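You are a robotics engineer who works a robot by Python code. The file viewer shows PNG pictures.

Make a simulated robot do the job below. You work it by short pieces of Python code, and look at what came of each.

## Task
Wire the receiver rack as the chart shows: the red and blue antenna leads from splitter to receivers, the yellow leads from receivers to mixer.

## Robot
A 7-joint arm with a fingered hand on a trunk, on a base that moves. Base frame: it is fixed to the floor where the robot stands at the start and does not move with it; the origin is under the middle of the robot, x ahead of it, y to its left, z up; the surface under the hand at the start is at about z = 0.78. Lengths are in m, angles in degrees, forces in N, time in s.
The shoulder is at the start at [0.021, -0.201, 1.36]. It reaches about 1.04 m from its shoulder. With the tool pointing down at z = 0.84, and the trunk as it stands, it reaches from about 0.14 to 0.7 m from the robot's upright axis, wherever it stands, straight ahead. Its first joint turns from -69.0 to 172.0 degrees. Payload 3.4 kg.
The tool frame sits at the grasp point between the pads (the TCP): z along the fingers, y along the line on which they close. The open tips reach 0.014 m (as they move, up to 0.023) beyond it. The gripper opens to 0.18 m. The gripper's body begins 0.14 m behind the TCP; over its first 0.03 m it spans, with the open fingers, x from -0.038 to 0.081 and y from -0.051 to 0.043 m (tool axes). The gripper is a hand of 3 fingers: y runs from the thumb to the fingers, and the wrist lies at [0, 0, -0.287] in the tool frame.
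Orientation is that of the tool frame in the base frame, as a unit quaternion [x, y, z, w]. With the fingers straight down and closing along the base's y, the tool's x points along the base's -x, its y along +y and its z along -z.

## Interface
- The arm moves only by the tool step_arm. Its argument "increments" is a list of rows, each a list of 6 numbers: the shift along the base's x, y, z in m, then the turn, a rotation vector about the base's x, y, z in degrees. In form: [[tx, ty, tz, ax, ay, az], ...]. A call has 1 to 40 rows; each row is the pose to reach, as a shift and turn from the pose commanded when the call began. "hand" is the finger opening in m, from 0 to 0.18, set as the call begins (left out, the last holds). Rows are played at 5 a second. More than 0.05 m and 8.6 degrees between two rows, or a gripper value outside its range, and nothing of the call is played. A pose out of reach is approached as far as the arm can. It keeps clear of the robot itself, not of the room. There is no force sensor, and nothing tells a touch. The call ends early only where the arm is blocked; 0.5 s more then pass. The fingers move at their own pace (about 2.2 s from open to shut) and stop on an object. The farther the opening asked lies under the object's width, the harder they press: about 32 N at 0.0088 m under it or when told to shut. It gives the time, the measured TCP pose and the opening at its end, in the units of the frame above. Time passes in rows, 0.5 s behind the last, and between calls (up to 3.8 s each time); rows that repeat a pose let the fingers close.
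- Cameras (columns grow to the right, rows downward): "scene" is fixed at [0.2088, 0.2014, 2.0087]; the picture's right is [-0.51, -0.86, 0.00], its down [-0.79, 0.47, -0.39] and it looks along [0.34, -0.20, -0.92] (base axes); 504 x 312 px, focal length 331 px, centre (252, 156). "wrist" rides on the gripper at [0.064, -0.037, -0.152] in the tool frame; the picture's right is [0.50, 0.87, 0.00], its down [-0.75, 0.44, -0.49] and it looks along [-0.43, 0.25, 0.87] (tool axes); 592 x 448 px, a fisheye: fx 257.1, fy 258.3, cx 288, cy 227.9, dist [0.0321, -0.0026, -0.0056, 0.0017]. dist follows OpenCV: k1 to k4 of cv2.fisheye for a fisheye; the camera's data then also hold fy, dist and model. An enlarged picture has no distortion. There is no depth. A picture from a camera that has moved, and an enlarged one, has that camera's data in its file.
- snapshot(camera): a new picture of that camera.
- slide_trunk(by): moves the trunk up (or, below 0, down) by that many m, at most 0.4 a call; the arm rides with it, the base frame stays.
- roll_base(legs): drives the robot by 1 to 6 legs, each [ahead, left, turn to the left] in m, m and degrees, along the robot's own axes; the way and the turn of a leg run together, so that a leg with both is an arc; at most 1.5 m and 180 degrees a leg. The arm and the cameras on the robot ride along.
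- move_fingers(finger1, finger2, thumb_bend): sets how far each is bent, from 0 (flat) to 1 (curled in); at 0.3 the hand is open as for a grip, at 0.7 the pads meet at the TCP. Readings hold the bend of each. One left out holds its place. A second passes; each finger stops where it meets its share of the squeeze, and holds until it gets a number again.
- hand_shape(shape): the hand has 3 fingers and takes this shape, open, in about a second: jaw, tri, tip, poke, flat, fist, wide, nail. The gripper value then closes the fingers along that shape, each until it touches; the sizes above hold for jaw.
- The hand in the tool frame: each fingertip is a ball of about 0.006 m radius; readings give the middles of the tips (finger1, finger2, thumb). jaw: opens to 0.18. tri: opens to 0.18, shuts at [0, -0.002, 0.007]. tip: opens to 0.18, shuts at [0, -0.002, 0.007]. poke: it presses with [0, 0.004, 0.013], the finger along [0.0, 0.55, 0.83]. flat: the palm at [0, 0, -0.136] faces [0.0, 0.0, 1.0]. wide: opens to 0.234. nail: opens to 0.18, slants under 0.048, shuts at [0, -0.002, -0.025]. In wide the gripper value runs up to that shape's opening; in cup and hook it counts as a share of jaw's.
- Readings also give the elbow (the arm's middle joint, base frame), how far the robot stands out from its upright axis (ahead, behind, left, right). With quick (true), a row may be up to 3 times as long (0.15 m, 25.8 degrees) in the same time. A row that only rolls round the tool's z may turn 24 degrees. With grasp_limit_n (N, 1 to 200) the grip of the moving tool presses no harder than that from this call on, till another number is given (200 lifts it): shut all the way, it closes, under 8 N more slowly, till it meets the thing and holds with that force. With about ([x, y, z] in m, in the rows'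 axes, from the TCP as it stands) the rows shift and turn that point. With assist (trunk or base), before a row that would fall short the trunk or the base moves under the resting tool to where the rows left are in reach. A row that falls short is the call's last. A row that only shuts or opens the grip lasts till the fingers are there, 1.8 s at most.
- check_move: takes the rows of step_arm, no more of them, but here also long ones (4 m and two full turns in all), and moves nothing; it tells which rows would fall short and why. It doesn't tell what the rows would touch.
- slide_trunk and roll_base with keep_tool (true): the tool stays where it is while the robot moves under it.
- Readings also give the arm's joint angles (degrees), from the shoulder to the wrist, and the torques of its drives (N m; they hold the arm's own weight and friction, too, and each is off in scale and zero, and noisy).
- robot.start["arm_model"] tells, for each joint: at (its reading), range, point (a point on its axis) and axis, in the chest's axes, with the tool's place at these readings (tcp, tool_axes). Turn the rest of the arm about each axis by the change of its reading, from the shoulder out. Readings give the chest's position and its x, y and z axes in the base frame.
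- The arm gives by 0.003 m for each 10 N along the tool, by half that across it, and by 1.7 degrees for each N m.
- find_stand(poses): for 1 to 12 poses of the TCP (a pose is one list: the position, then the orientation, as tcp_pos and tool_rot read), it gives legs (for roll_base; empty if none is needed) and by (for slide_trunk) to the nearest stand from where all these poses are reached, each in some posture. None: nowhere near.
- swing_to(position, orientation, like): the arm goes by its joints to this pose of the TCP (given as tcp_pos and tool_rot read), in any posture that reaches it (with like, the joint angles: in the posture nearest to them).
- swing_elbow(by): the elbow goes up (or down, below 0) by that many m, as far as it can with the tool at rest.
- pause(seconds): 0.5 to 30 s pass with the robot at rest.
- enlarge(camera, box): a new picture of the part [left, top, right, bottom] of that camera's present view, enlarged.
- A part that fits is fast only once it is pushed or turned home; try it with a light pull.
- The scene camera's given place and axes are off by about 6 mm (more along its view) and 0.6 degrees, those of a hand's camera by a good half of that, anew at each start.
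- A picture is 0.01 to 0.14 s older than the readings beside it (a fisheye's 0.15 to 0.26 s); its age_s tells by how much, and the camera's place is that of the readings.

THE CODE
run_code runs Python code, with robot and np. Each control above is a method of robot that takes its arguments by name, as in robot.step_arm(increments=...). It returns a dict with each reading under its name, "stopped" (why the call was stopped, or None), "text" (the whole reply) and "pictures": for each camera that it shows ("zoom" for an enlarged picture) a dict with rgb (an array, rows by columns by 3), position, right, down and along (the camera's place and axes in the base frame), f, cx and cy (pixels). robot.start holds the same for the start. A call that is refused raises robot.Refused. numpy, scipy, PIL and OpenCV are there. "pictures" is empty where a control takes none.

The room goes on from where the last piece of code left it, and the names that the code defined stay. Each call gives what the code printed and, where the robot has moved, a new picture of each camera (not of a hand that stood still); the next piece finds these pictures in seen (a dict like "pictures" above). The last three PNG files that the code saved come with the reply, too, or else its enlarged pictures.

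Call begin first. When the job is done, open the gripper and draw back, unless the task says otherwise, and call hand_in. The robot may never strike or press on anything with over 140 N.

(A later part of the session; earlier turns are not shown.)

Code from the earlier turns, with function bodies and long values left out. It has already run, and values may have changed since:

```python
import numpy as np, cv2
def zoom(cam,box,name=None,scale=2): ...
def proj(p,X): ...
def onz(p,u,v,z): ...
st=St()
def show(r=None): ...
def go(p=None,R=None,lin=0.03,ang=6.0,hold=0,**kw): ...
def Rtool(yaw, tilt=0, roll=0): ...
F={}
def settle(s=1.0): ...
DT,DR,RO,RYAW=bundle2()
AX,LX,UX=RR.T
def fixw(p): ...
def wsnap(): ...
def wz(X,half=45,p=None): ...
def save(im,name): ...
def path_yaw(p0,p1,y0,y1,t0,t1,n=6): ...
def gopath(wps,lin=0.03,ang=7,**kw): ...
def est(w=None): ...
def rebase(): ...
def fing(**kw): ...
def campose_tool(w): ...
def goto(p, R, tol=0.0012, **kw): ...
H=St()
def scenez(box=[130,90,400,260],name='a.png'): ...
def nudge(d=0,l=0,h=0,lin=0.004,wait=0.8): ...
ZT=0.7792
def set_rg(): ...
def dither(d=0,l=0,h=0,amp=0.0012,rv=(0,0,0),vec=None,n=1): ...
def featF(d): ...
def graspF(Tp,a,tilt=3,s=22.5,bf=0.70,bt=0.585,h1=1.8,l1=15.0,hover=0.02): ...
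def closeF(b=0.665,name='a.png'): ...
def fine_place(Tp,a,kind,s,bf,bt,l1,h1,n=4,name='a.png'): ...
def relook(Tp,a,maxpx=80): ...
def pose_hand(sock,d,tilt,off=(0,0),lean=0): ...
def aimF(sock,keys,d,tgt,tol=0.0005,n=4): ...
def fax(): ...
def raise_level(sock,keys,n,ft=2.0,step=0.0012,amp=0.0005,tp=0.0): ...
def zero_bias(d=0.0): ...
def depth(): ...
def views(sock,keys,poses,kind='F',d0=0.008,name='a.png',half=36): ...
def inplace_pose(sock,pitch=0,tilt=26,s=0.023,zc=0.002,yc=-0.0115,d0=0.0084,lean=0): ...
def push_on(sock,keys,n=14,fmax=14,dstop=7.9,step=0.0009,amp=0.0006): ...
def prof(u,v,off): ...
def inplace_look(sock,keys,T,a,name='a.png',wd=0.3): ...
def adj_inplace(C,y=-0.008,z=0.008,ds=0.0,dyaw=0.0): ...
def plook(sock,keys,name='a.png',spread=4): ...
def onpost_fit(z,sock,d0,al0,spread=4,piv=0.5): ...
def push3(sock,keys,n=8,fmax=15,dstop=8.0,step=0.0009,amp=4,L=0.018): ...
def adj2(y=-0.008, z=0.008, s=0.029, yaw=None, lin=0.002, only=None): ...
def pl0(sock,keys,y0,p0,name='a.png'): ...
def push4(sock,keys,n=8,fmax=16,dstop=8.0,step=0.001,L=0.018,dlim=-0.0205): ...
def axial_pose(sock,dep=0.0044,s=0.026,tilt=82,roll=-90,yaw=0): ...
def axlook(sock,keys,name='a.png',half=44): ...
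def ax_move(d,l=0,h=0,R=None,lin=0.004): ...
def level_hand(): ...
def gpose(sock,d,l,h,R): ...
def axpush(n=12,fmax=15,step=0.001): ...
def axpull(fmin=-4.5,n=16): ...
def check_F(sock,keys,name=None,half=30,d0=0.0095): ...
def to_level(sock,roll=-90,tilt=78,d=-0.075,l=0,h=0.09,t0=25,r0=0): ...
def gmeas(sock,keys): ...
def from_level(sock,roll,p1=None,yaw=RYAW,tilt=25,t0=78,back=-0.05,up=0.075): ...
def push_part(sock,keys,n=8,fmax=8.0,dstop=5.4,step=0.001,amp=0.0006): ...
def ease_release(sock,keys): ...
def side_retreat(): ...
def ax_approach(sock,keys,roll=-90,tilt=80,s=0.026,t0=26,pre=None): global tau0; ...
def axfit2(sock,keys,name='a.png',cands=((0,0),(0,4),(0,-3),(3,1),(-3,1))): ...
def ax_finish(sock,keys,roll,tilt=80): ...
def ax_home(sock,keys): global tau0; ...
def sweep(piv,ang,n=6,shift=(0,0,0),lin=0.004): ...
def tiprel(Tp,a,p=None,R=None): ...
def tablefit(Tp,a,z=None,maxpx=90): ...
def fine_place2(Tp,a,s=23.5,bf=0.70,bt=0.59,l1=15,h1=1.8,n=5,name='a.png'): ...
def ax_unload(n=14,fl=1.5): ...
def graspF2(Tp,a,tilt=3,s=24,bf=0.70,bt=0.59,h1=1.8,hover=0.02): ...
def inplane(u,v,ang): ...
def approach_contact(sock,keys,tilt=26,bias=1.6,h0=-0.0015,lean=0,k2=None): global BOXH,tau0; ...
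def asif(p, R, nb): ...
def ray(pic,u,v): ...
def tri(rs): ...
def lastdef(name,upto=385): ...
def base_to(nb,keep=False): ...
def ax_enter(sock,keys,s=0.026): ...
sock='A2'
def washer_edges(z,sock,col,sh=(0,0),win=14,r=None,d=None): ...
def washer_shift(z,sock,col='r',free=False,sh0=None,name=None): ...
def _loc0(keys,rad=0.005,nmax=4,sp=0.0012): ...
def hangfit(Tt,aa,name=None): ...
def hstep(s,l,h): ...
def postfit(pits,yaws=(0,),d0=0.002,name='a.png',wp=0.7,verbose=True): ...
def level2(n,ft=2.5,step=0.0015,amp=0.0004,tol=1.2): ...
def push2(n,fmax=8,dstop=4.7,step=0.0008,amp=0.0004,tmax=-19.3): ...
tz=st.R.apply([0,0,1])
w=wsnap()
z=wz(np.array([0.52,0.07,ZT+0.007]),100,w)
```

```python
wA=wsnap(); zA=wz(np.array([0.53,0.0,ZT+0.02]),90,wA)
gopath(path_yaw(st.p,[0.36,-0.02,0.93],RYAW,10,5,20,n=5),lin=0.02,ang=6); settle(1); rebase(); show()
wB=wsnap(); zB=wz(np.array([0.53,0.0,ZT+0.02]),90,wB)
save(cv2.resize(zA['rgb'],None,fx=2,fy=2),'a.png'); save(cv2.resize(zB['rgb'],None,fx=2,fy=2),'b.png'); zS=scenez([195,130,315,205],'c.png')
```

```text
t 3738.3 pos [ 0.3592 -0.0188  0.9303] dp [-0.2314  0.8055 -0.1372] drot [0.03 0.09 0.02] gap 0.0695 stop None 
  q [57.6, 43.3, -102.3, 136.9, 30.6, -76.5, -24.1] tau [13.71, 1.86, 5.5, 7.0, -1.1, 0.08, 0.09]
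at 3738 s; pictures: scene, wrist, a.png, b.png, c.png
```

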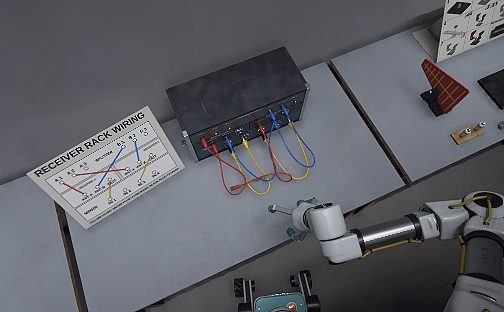

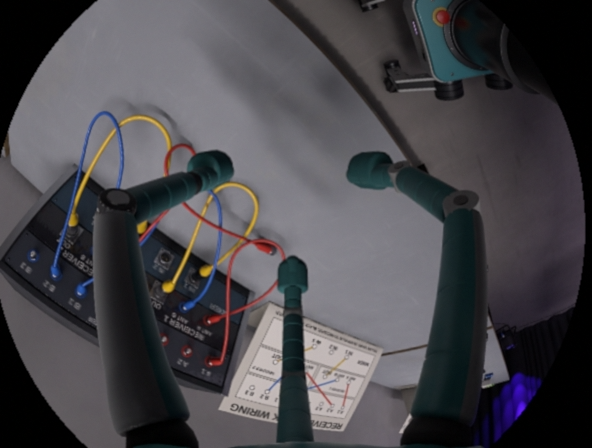

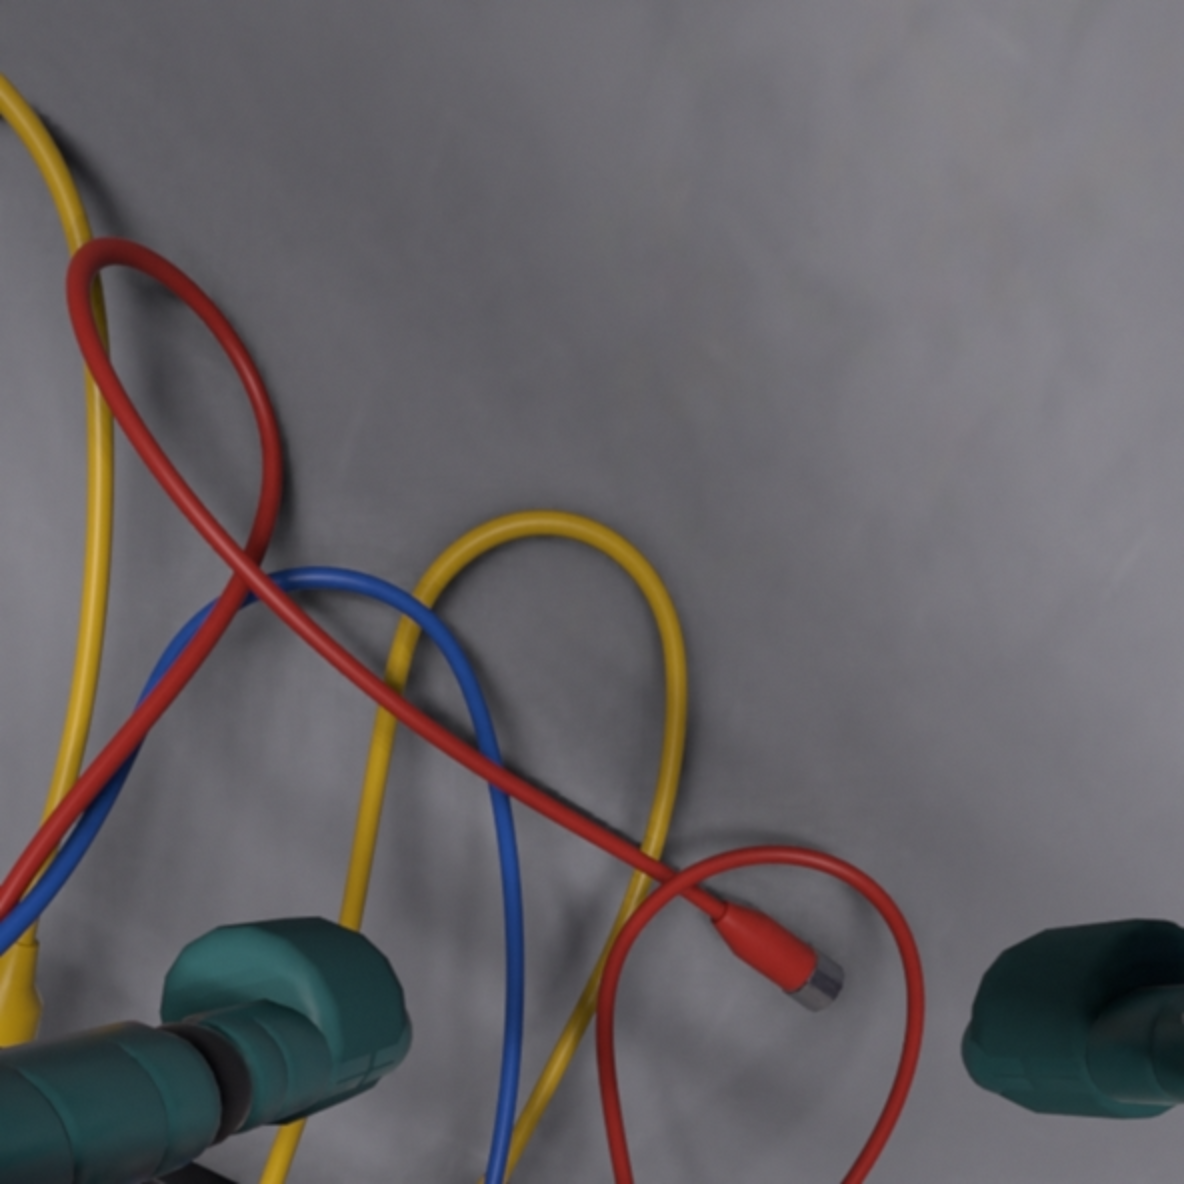

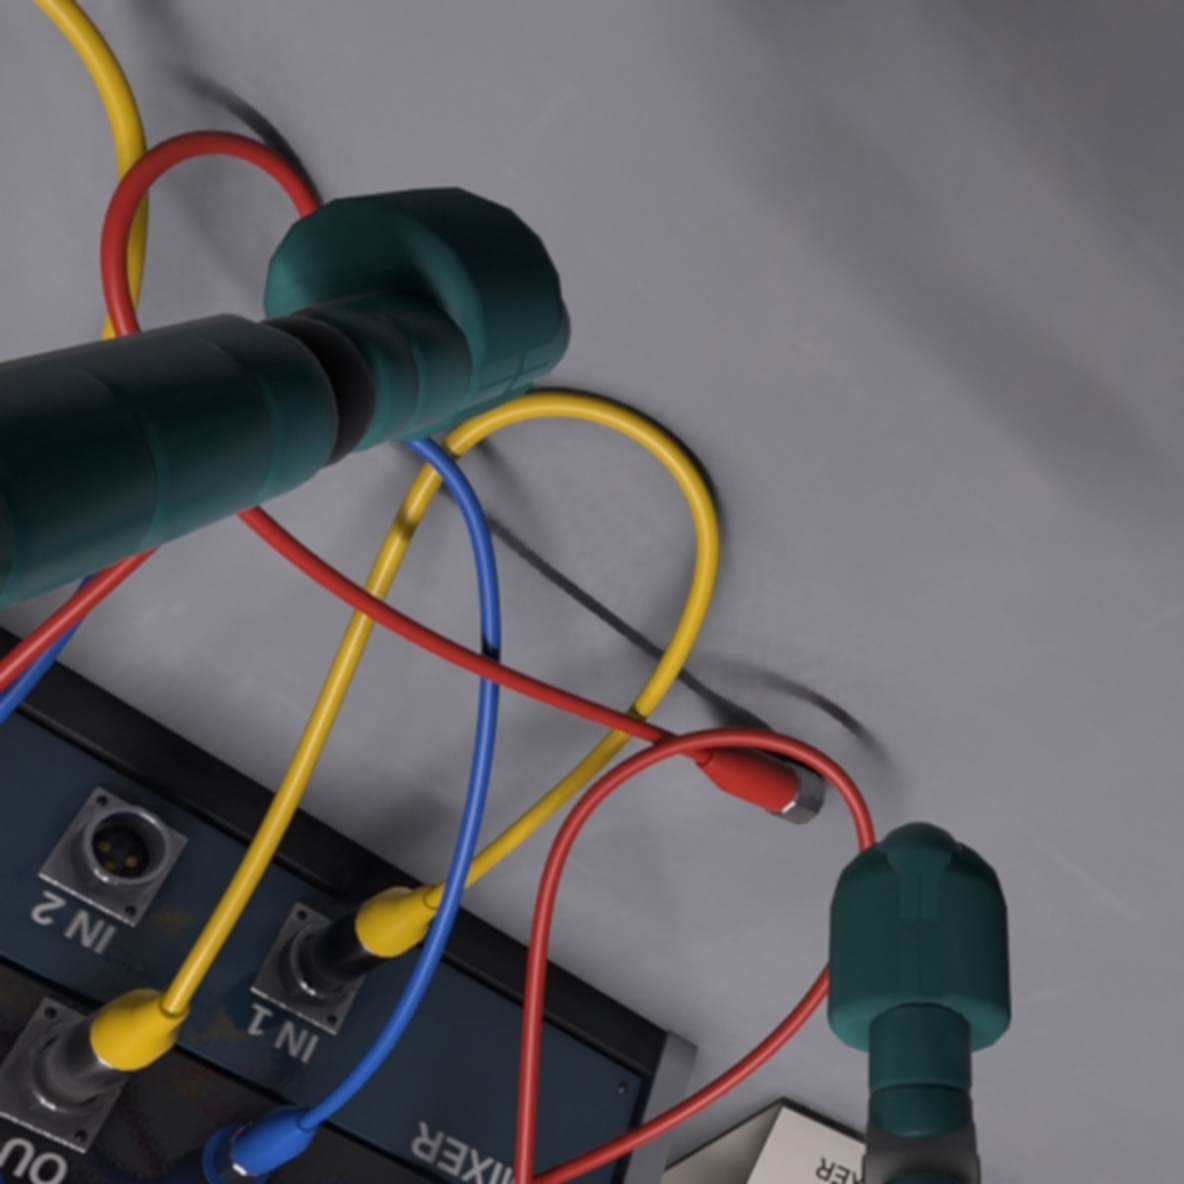

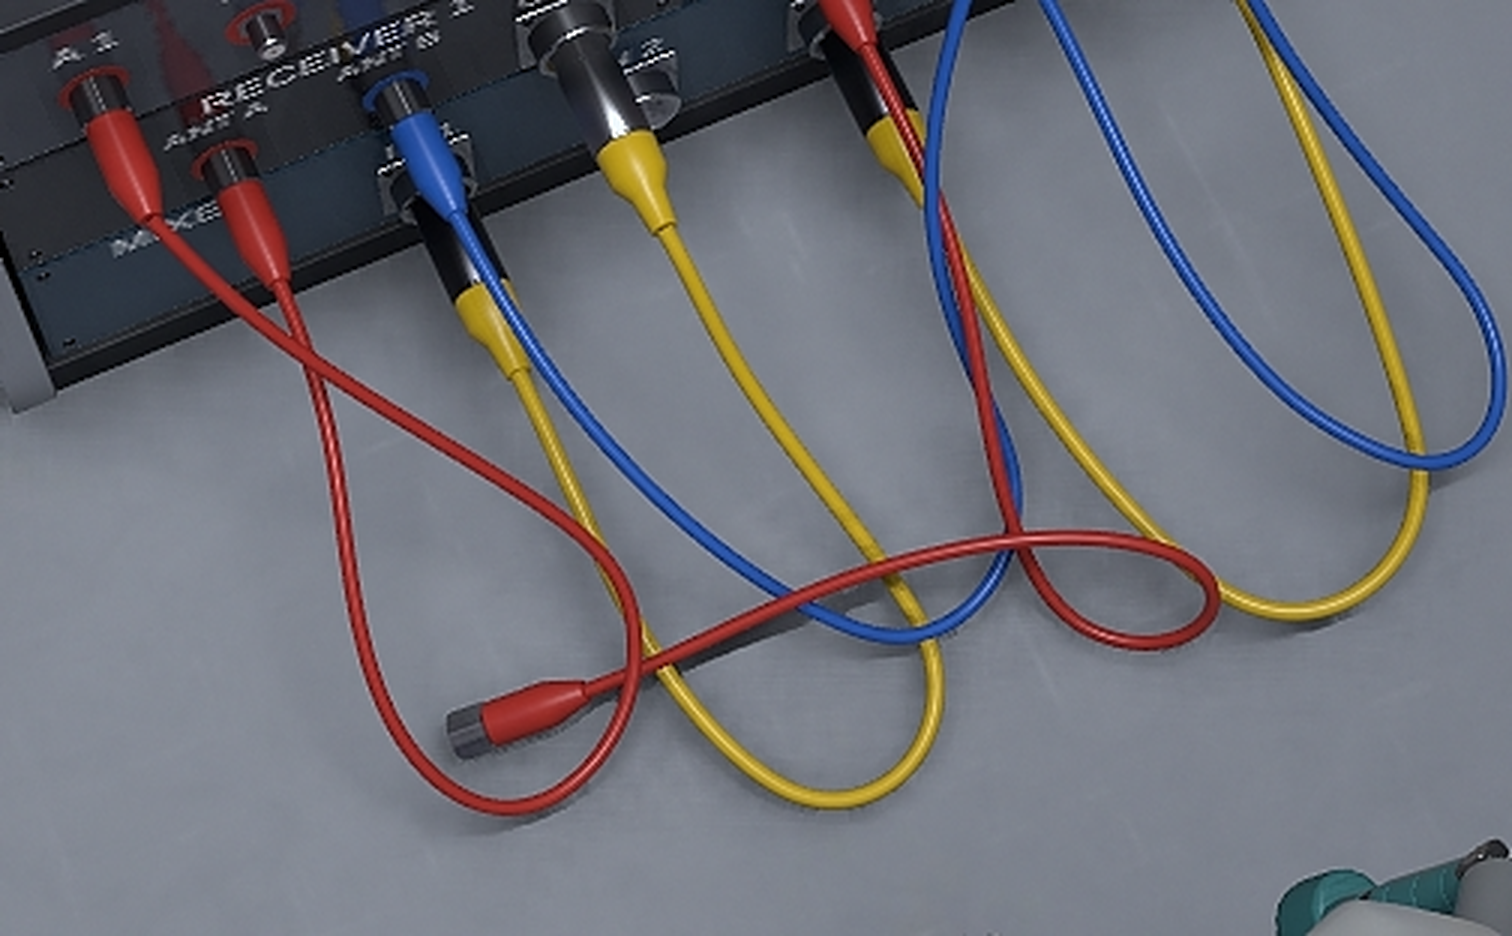

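```python
def curve3d(zA,pA,zB,pB,kA=2,kB=2):
    pB=np.array(pB,float); dense=np.vstack([pB[i]+(pB[i+1]-pB[i])*t for i in range(len(pB)-1) for t in np.linspace(0,1,25)]); out=[]
    for u,v in pA:
        ra=ray(zA,u/kA,v/kA); best=None
        for q in dense:
            X,res=tri([ra,ray(zB,q[0]/kB,q[1]/kB)])
            if best is None or res[0]<best[1]: best=(X,res[0])
        out.append(np.r_[best[0][:2],best[0][2]-ZT,best[1]])
    return np.array(out)
np.set_printoptions(suppress=True,linewidth=150)
print('A2 lead\n',curve3d(zA,[(320,645),(395,707),(450,745),(497,774),(570,817),(650,864),(722,910),(815,985)],zB,[(245,515),(310,565),(368,605),(430,642),(490,668),(560,697),(635,725),(703,755),(805,797)]).round(4))
print('left red loop\n',curve3d(zA,[(608,1080),(612,980),(640,918),(680,884),(740,858),(800,855),(870,885),(912,960),(912,1050),(880,1140)],zB,[(527,1150),(535,980),(550,880),(590,805),(660,752),(740,736),(810,757),(850,795),(866,850),(855,920),(828,980),(760,1060),(650,1130)]).round(4))
kS=1512/zS['rgb'].shape[1]
print('blue\n',curve3d(zA,[(370,583),(420,612),(465,675),(497,774),(512,900)],zS,[(1005,560),(975,605),(930,633),(880,632),(800,605),(700,535),(600,435),(520,330)],kB=kS).round(4))
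print('Y1 upper\n',curve3d(zA,[(430,590),(395,690),(370,820)],zS,[(915,765),(935,690),(925,630),(885,570),(800,455),(720,335)],kB=kS).round(4))
print('Y1 lower\n',curve3d(zA,[(675,700),(668,790),(650,864),(610,960)],zS,[(800,797),(730,755),(668,675),(620,590),(570,480),(522,375)],kB=kS).round(4))
print('A2 lead via scene\n',curve3d(zA,[(120,400),(180,490),(250,570),(320,645),(395,707),(450,745),(497,774),(570,817),(650,864)],zS,[(1210,590),(1160,548),(1090,537),(1018,541),(885,570),(800,602),(720,637),(660,662),(585,690)],kB=kS).round(4))
```

```text
A2 lead
 [[ 0.5356 -0.0652  0.0572  0.0001]
 [ 0.5419 -0.0471  0.0533  0.    ]
 [ 0.5453 -0.0335  0.05    0.0001]
 [ 0.5479 -0.0217  0.0461  0.0002]
 [ 0.5514 -0.002   0.0399  0.0001]
 [ 0.556   0.021   0.0314  0.0001]
 [ 0.5614  0.0435  0.0237  0.0002]
 [ 0.5745  0.079   0.0073  0.0002]]
left red loop
 [[0.5981 0.03   0.0741 0.    ]
 [0.5652 0.0205 0.0983 0.    ]
 [0.5661 0.0232 0.0446 0.    ]
 [0.5572 0.0301 0.0326 0.0002]
 [0.5463 0.0424 0.026  0.0002]
 [0.5154 0.04   0.1446 0.0001]
 [0.5193 0.0575 0.1232 0.    ]
 [0.5386 0.0824 0.0814 0.    ]
 [0.571  0.1054 0.0385 0.0003]
 [0.5871 0.1017 0.0677 0.    ]]
blue
 [[ 0.5221 -0.0617  0.0408  0.    ]
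 [ 0.5152 -0.0403  0.0903  0.    ]
 [ 0.5158 -0.0237  0.1249  0.0001]
 [ 0.5273 -0.0131  0.1301  0.0002]
 [ 0.5439 -0.0028  0.141   0.0001]]
Y1 upper
 [[0.4753 0.0056 0.3357 0.    ]
 [0.4784 0.0045 0.33   0.    ]
 [0.4803 0.0054 0.3338 0.0001]]
Y1 lower
 [[0.5147 0.0114 0.0524 0.0002]
 [0.5299 0.0173 0.0706 0.0003]
 [0.5446 0.0194 0.0768 0.0002]
 [0.5674 0.019  0.0803 0.    ]]
A2 lead via scene
 [[ 0.5314 -0.1907 -0.1305  0.    ]
 [ 0.5027 -0.0616  0.1624  0.    ]
 [ 0.5136 -0.0595  0.1335  0.    ]
 [ 0.5259 -0.0539  0.1037  0.0001]
 [ 0.5325 -0.0394  0.0947  0.    ]
 [ 0.5349 -0.0274  0.0937  0.0001]
 [ 0.5366 -0.0169  0.0926  0.    ]
 [ 0.5387 -0.0001  0.0913  0.    ]
 [ 0.5395  0.0188  0.0964  0.    ]]
at 3738 s; pictures: none, as the robot has not moved
```

```python
print('Y1 apex',onz(zA,270,260,ZT+0.005).round(3))
P=np.array([0.5356,-0.0652,ZT+0.0572]); hd=71
Rg=Rtool(hd,0); yf=0.0029
def cable_pose(P,l,h): return P+np.array([0,0,h])-Rg.apply([0,yf-l,0.0073])
wps=path_yaw(st.p,cable_pose(P,0.013,0.09),10,hd,20,0,n=6)
gopath(wps,lin=0.02,ang=6); fing(finger1=0.70,finger2=0.70,thumb_bend=0.60); settle(0.8); rebase()
goto(cable_pose(P,0.013,0.03),Rg,lin=0.01); show()
def mark(z,Xs,name):
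    im=cv2.resize(z['rgb'],None,fx=2,fy=2)
    for X in Xs: u,v=proj(z,X); cv2.circle(im,(int(u*2),int(v*2)),5,(0,255,0),-1)
    save(im,name)
CB=np.array([[0.5356,-0.0652,0.0572],[0.5419,-0.0471,0.0533],[0.5453,-0.0335,0.05],[0.5479,-0.0217,0.0461]])+[0,0,ZT]
zC=fixw(zoom('wrist',[206,116,366,276])); mark(zC,CB,'a.png')
```

```text
Y1 apex [ 0.498 -0.034  0.784]
bend [0.7, 0.7, 0.6] gap 0.0181 tips [[5.2, 3.1, 6.8], [-6.4, 2.7, 8.4], [-0.4, -28.4, 6.9]]
t 3745.6 pos [ 0.5277 -0.0602  0.8735] dp [ 1.6497  1.7118 -0.2   ] drot [ 0.29 -0.21 -0.12] gap 0.0184 stop None 
  q [74.7, 18.1, -105.5, 89.5, 74.4, -70.0, -109.4] tau [21.73, -0.89, 7.11, 1.43, -0.86, -0.05, 0.08]
at 3746 s; pictures: scene, wrist, a.png
```

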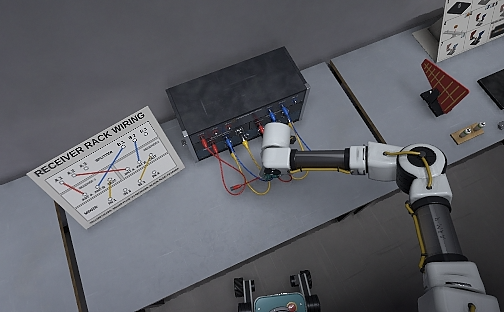

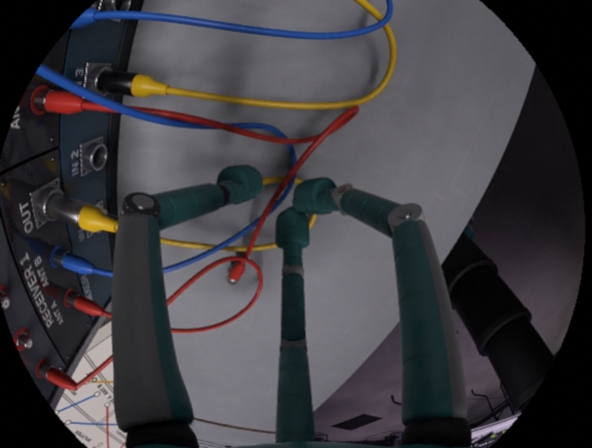

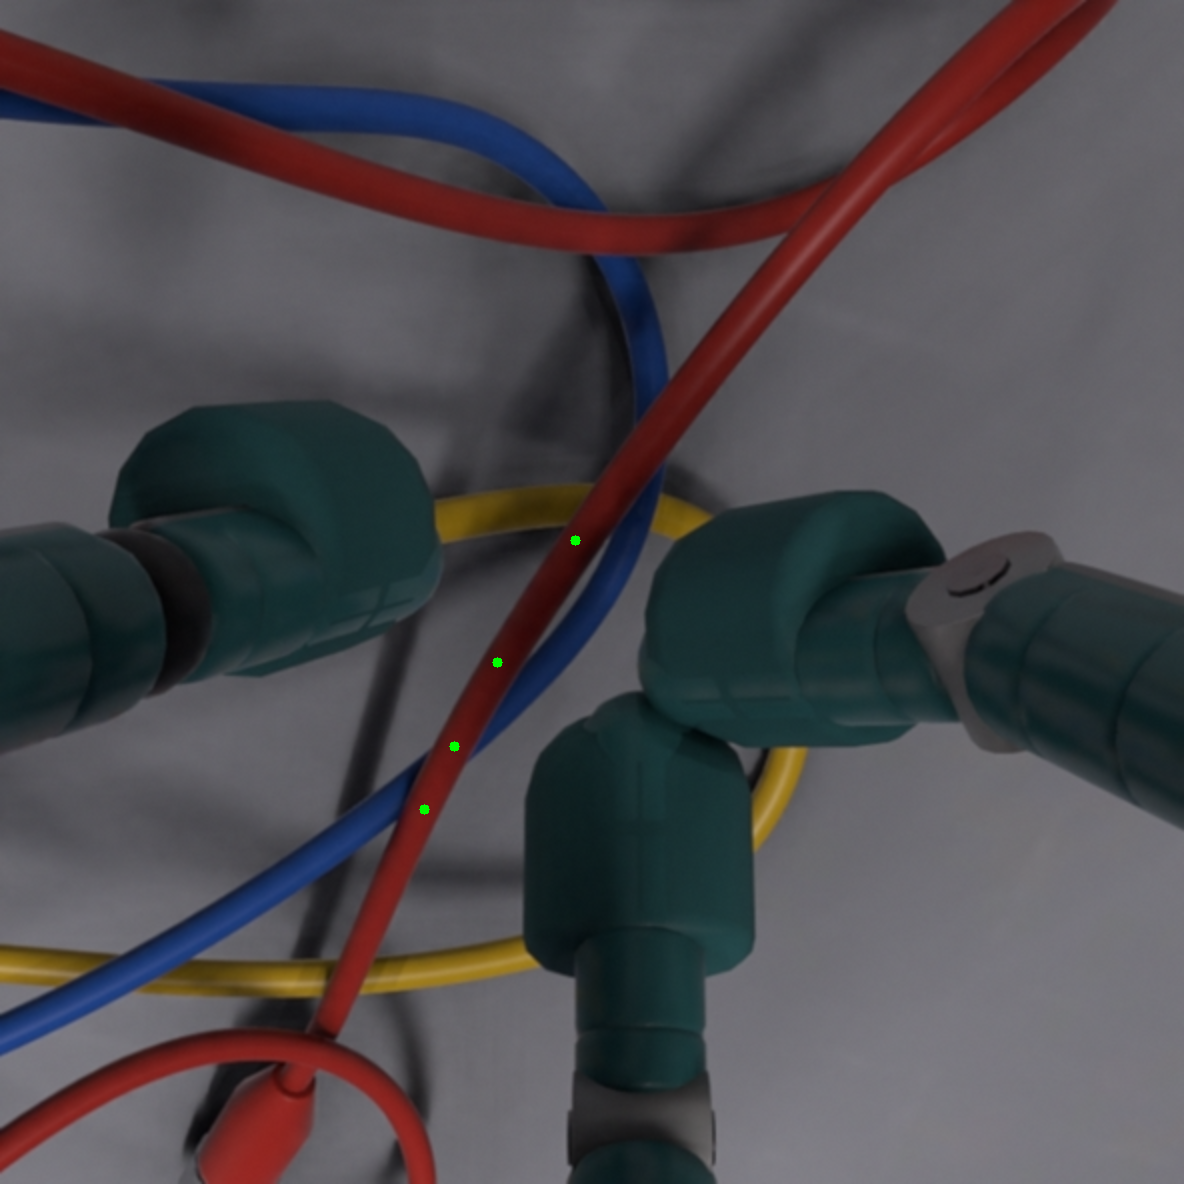

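```python
rebase(); goto(cable_pose(P,0.013,0.010),Rg,lin=0.005); rebase(); goto(cable_pose(P,0.0125,-0.002),Rg,lin=0.003); show()
zC=fixw(zoom('wrist',[226,136,346,256])); mark(zC,CB,'a.png'); p,R=campose_tool(zC); print((R.inv().apply(CB[0]-p)*1000).round(1))
```

```text
t 3750.0 pos [ 0.5268 -0.0624  0.8406] dp [ 0.277  -0.3255 -1.1   ] drot [ 0.03  0.16 -0.22] gap 0.0184 stop None 
  q [71.9, 16.6, -106.5, 85.6, 72.8, -68.1, -110.6] tau [22.19, -0.94, 6.95, 1.78, -0.83, -0.04, 0.07]
[-1.  -9.6  4.8]
at 3750 s; pictures: scene, wrist, a.png
```

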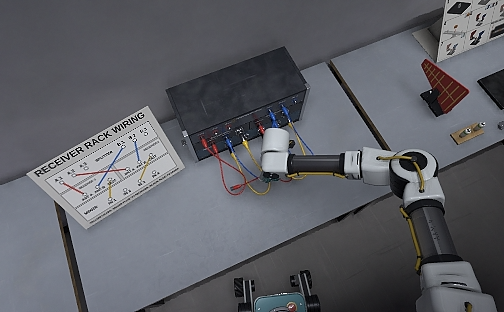

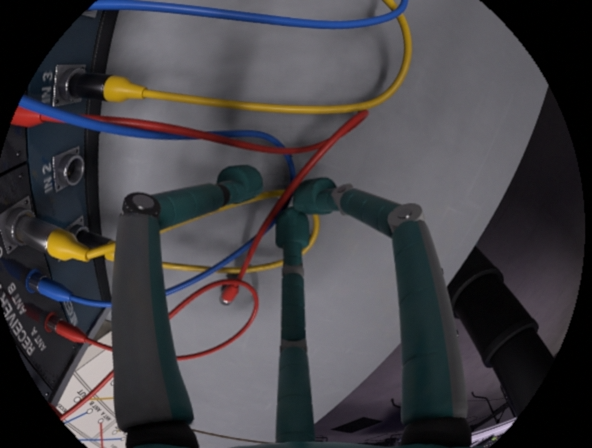

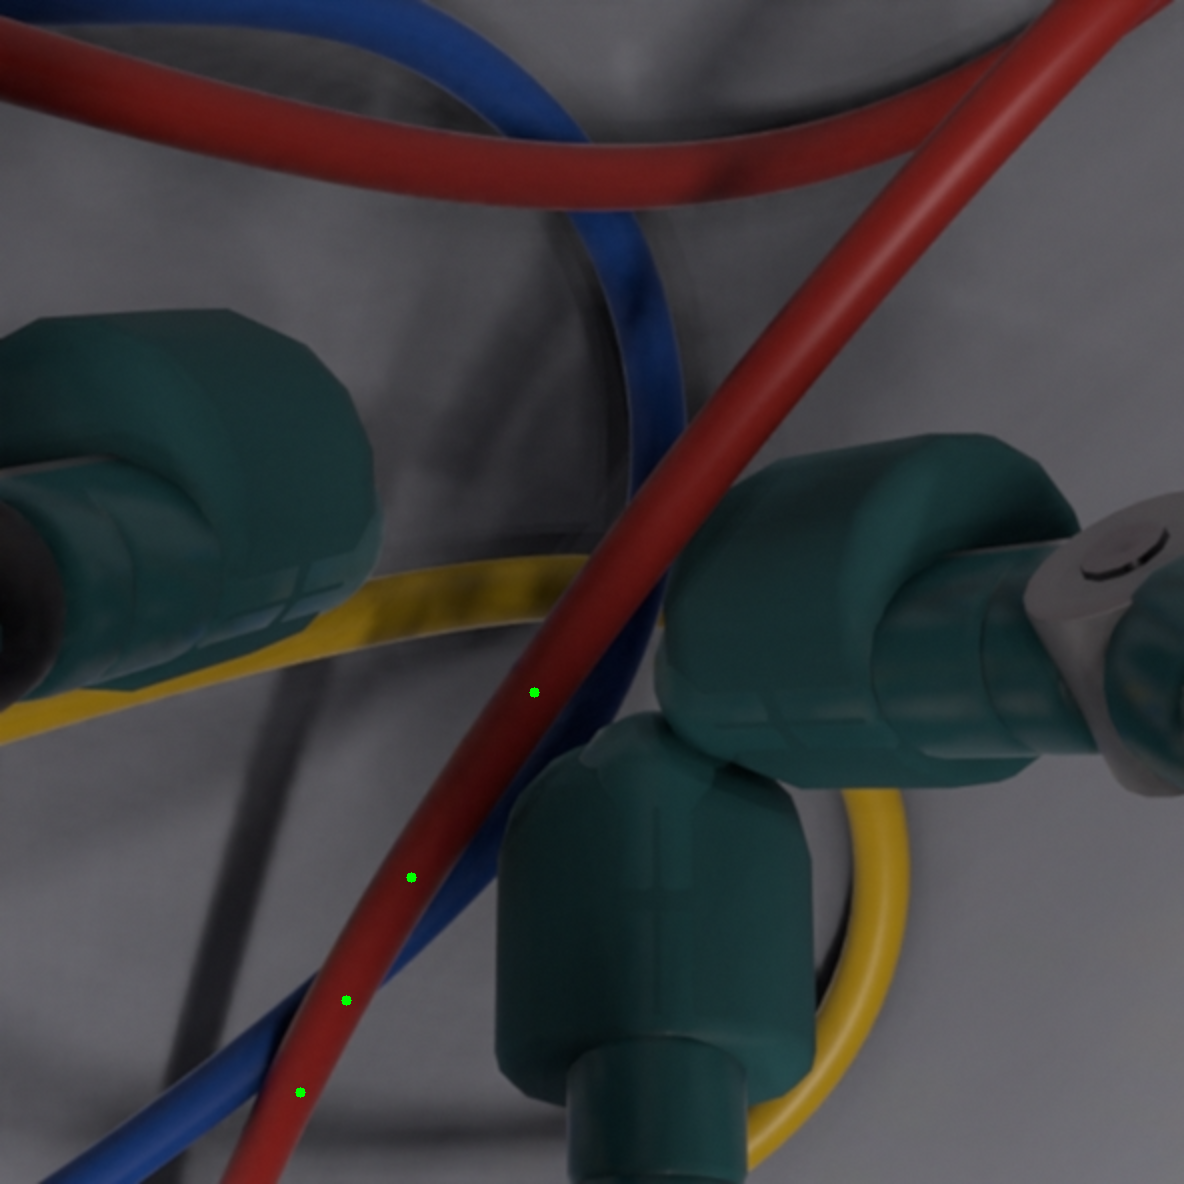

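```python
go(st.p+Rg.apply([0,-0.0035,-0.0008]),lin=0.002); settle(0.5)
fing(thumb_bend=0.65); fing(thumb_bend=0.688); settle(0.5)
zC=fixw(zoom('wrist',[226,136,346,256])); mark(zC,[],'b.png')
go(st.p+np.array([-0.003,-0.008,0.015]),lin=0.003); settle(0.8); print(st.r['bend'],st.r['fingertips'],st.r['finger_gap'])
zC=fixw(zoom('wrist',[186,116,386,316])); mark(zC,[],'a.png')
```

```text
bend [0.7, 0.7, 0.65] gap 0.0068 tips [[5.2, 3.1, 6.8], [-6.4, 2.7, 8.4], [0.4, -17.6, 6.9]]
bend [0.7, 0.7, 0.68] gap 0.0014 tips [[6.0, 4.7, 6.8], [-6.5, 4.1, 8.0], [-0.1, -11.8, 8.0]]
[0.7, 0.7, 0.68] [[0.006, 0.0047, 0.0068], [-0.0065, 0.0041, 0.008], [-0.0001, -0.0118, 0.008]] 0.0019
at 3756 s; pictures: scene, wrist, b.png, a.png
```

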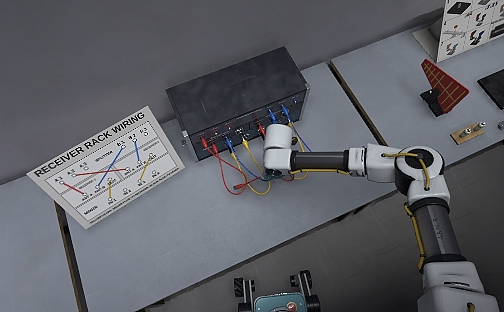

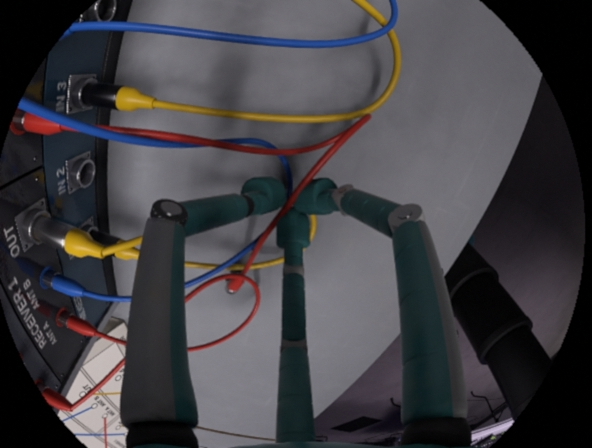

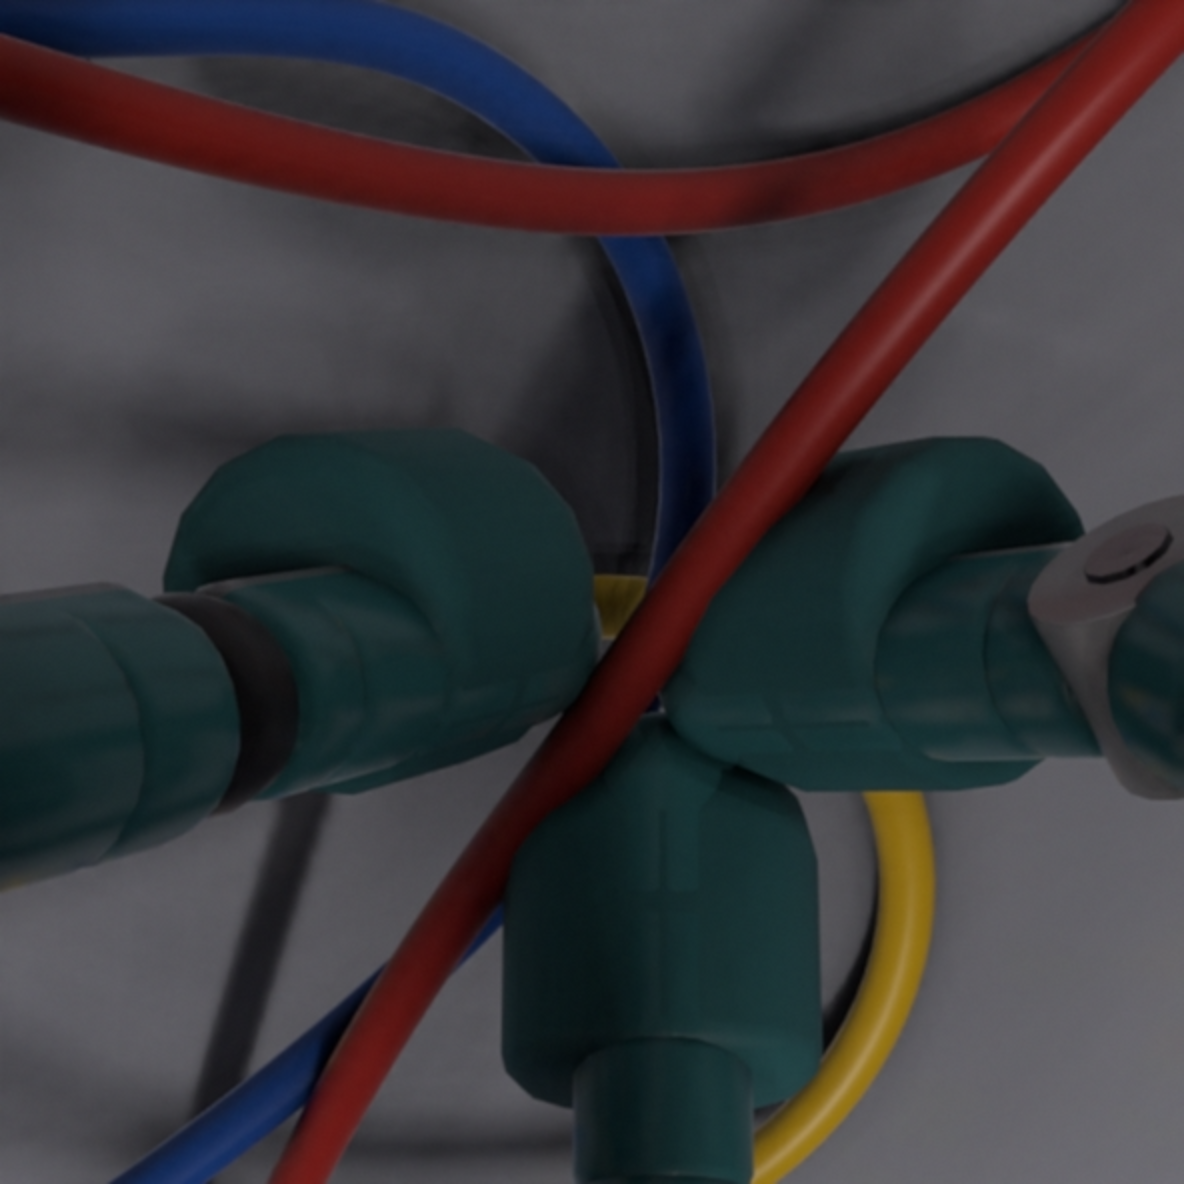

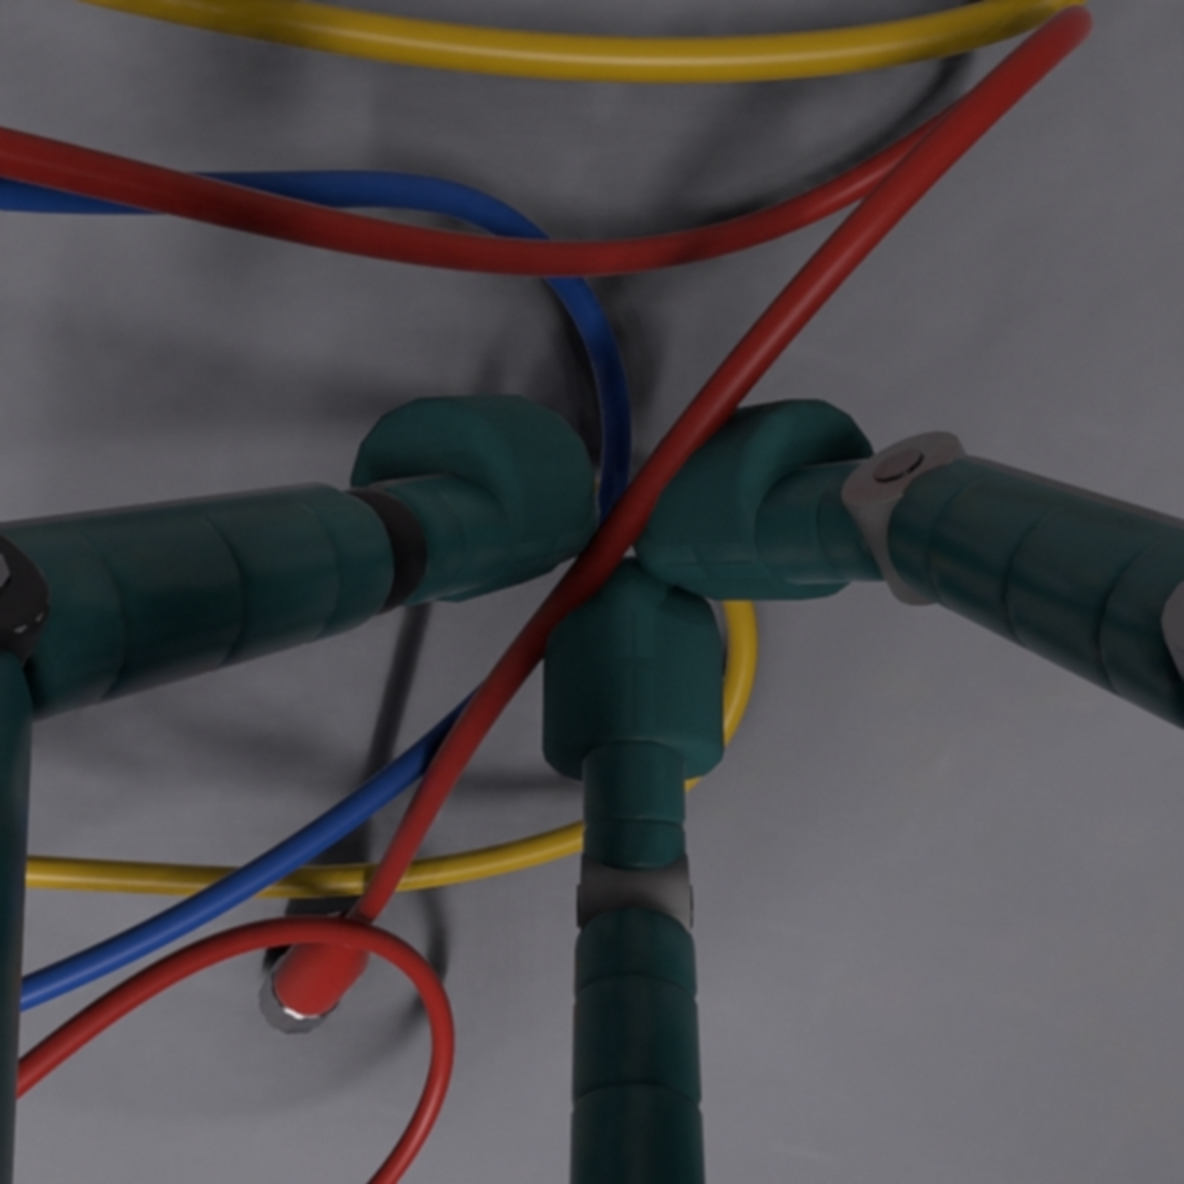

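```python
go(st.p+np.array([-0.012,-0.03,0.008]),lin=0.003); settle(0.8)
zC=fixw(zoom('wrist',[166,116,406,356])); mark(zC,[],'b.png')
go(st.p+np.array([-0.008,-0.018,0.03]),lin=0.003); settle(0.8); print(st.r['bend'],st.r['finger_gap'],st.p)
zC=fixw(zoom('wrist',[166,116,406,356])); mark(zC,[],'a.png')
```

```text
[0.7, 0.7, 0.68] 0.0014 [ 0.5068 -0.1192  0.8955]
at 3764 s; pictures: scene, wrist, b.png, a.png
```

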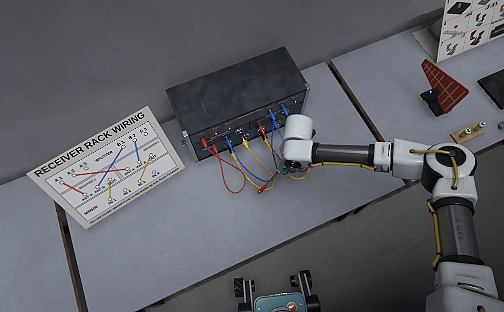

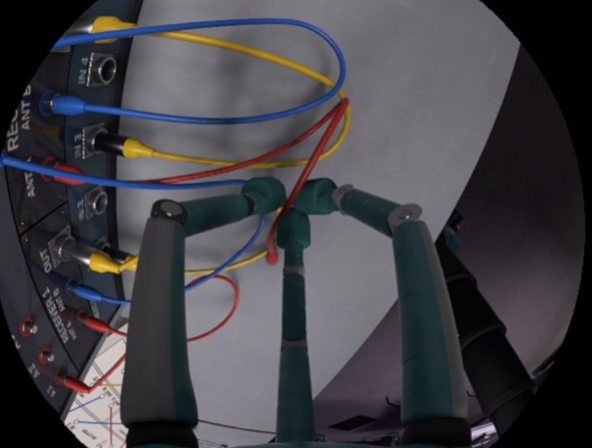

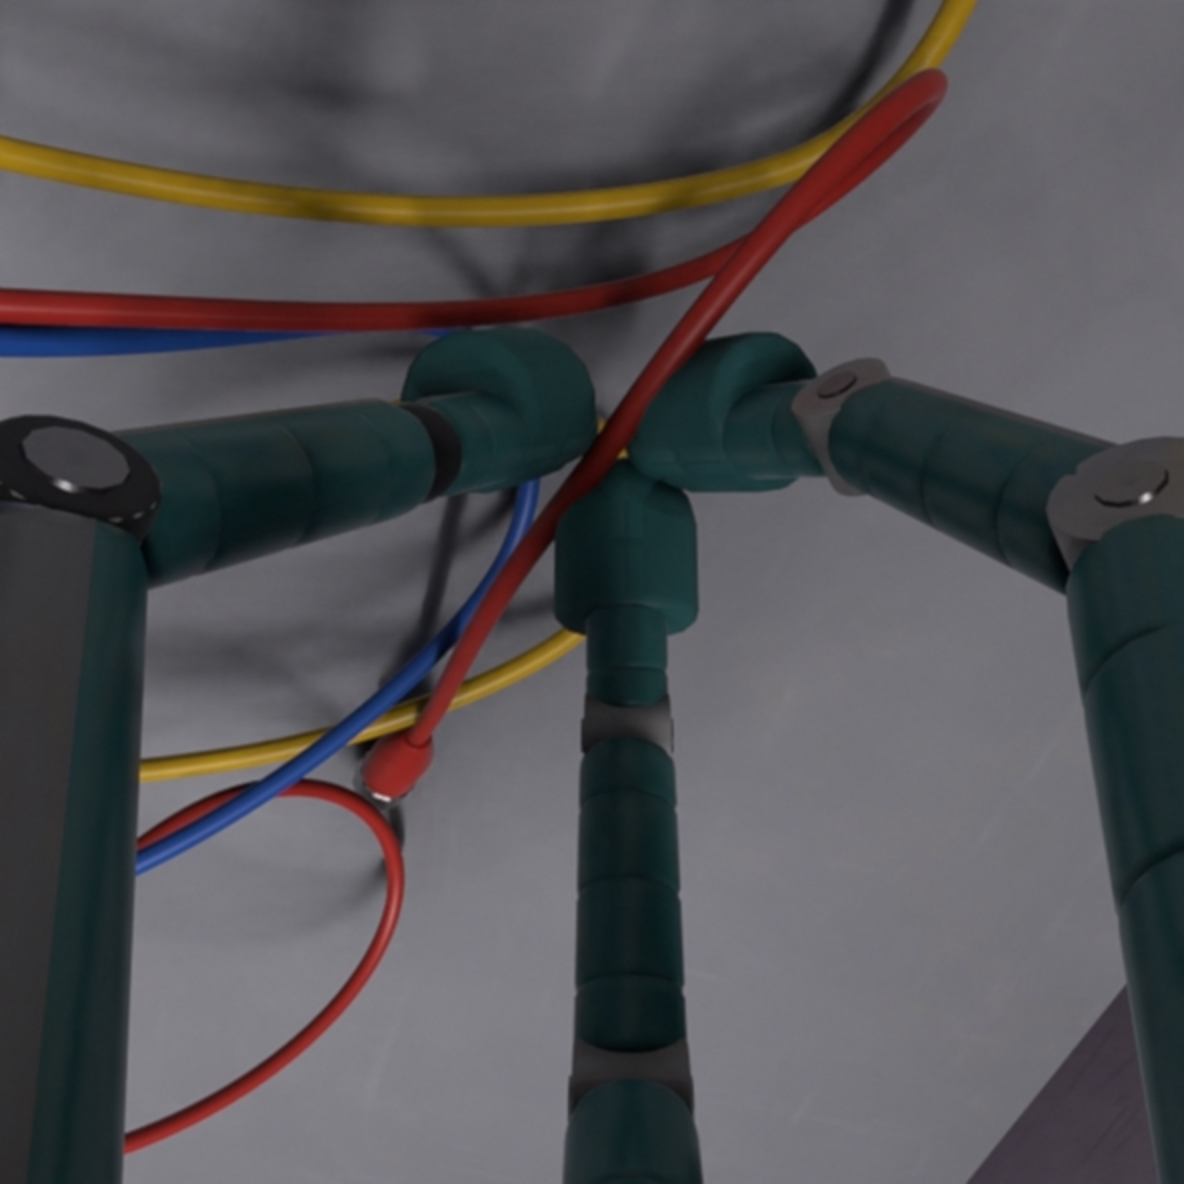

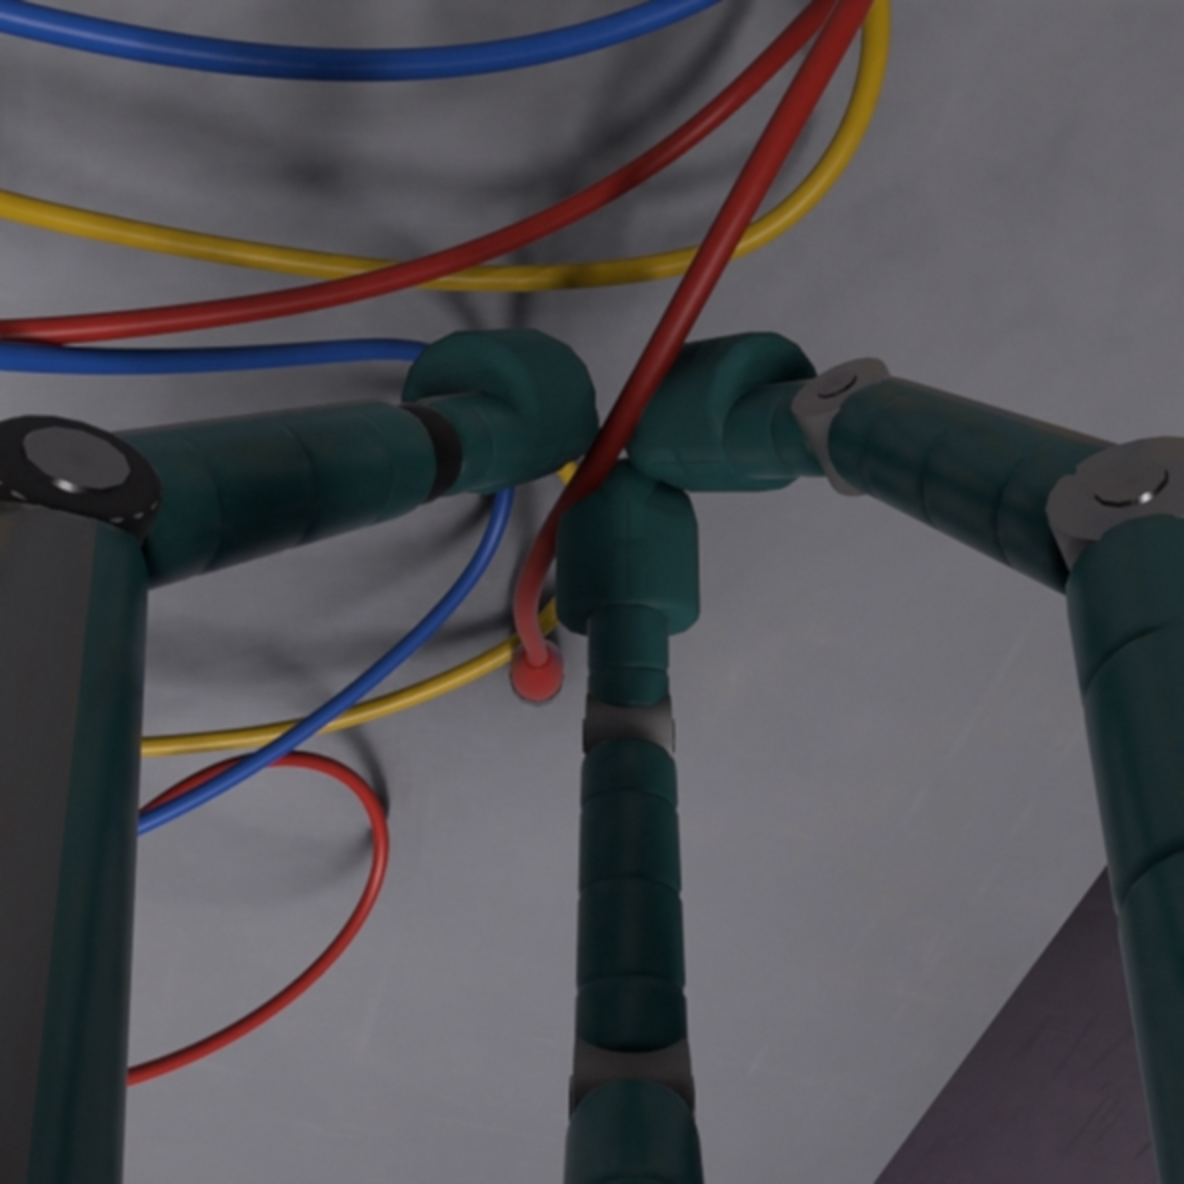

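```python
gopath([(np.array([0.49,-0.125,ZT+0.18]),Rtool(71,0)),(np.array([0.465,-0.13,ZT+0.25]),Rtool(60,0))],lin=0.005,ang=2); settle(1)
scenez([195,110,355,210],'b.png'); w1=wsnap()
gopath(path_yaw(st.p,[0.45,-0.14,ZT+0.25],60,-20,0,0,n=6),lin=0.005,ang=3); settle(1.5)
scenez([195,110,355,210],'c.png'); save(w1['rgb'],'a.png'); show()
```

```text
t 3779.2 pos [ 0.4492 -0.1412  1.0283] dp [-0.8 -1.2 -0.9] drot [0.13 0.09 0.19] gap 0.0018 stop None 
  q [86.8, 38.4, -97.7, 114.4, 83.6, -82.2, -18.3] tau [19.89, -0.58, 7.65, 0.72, -0.84, -0.06, 0.05]
at 3779 s; pictures: scene, wrist, b.png, c.png, a.png
```

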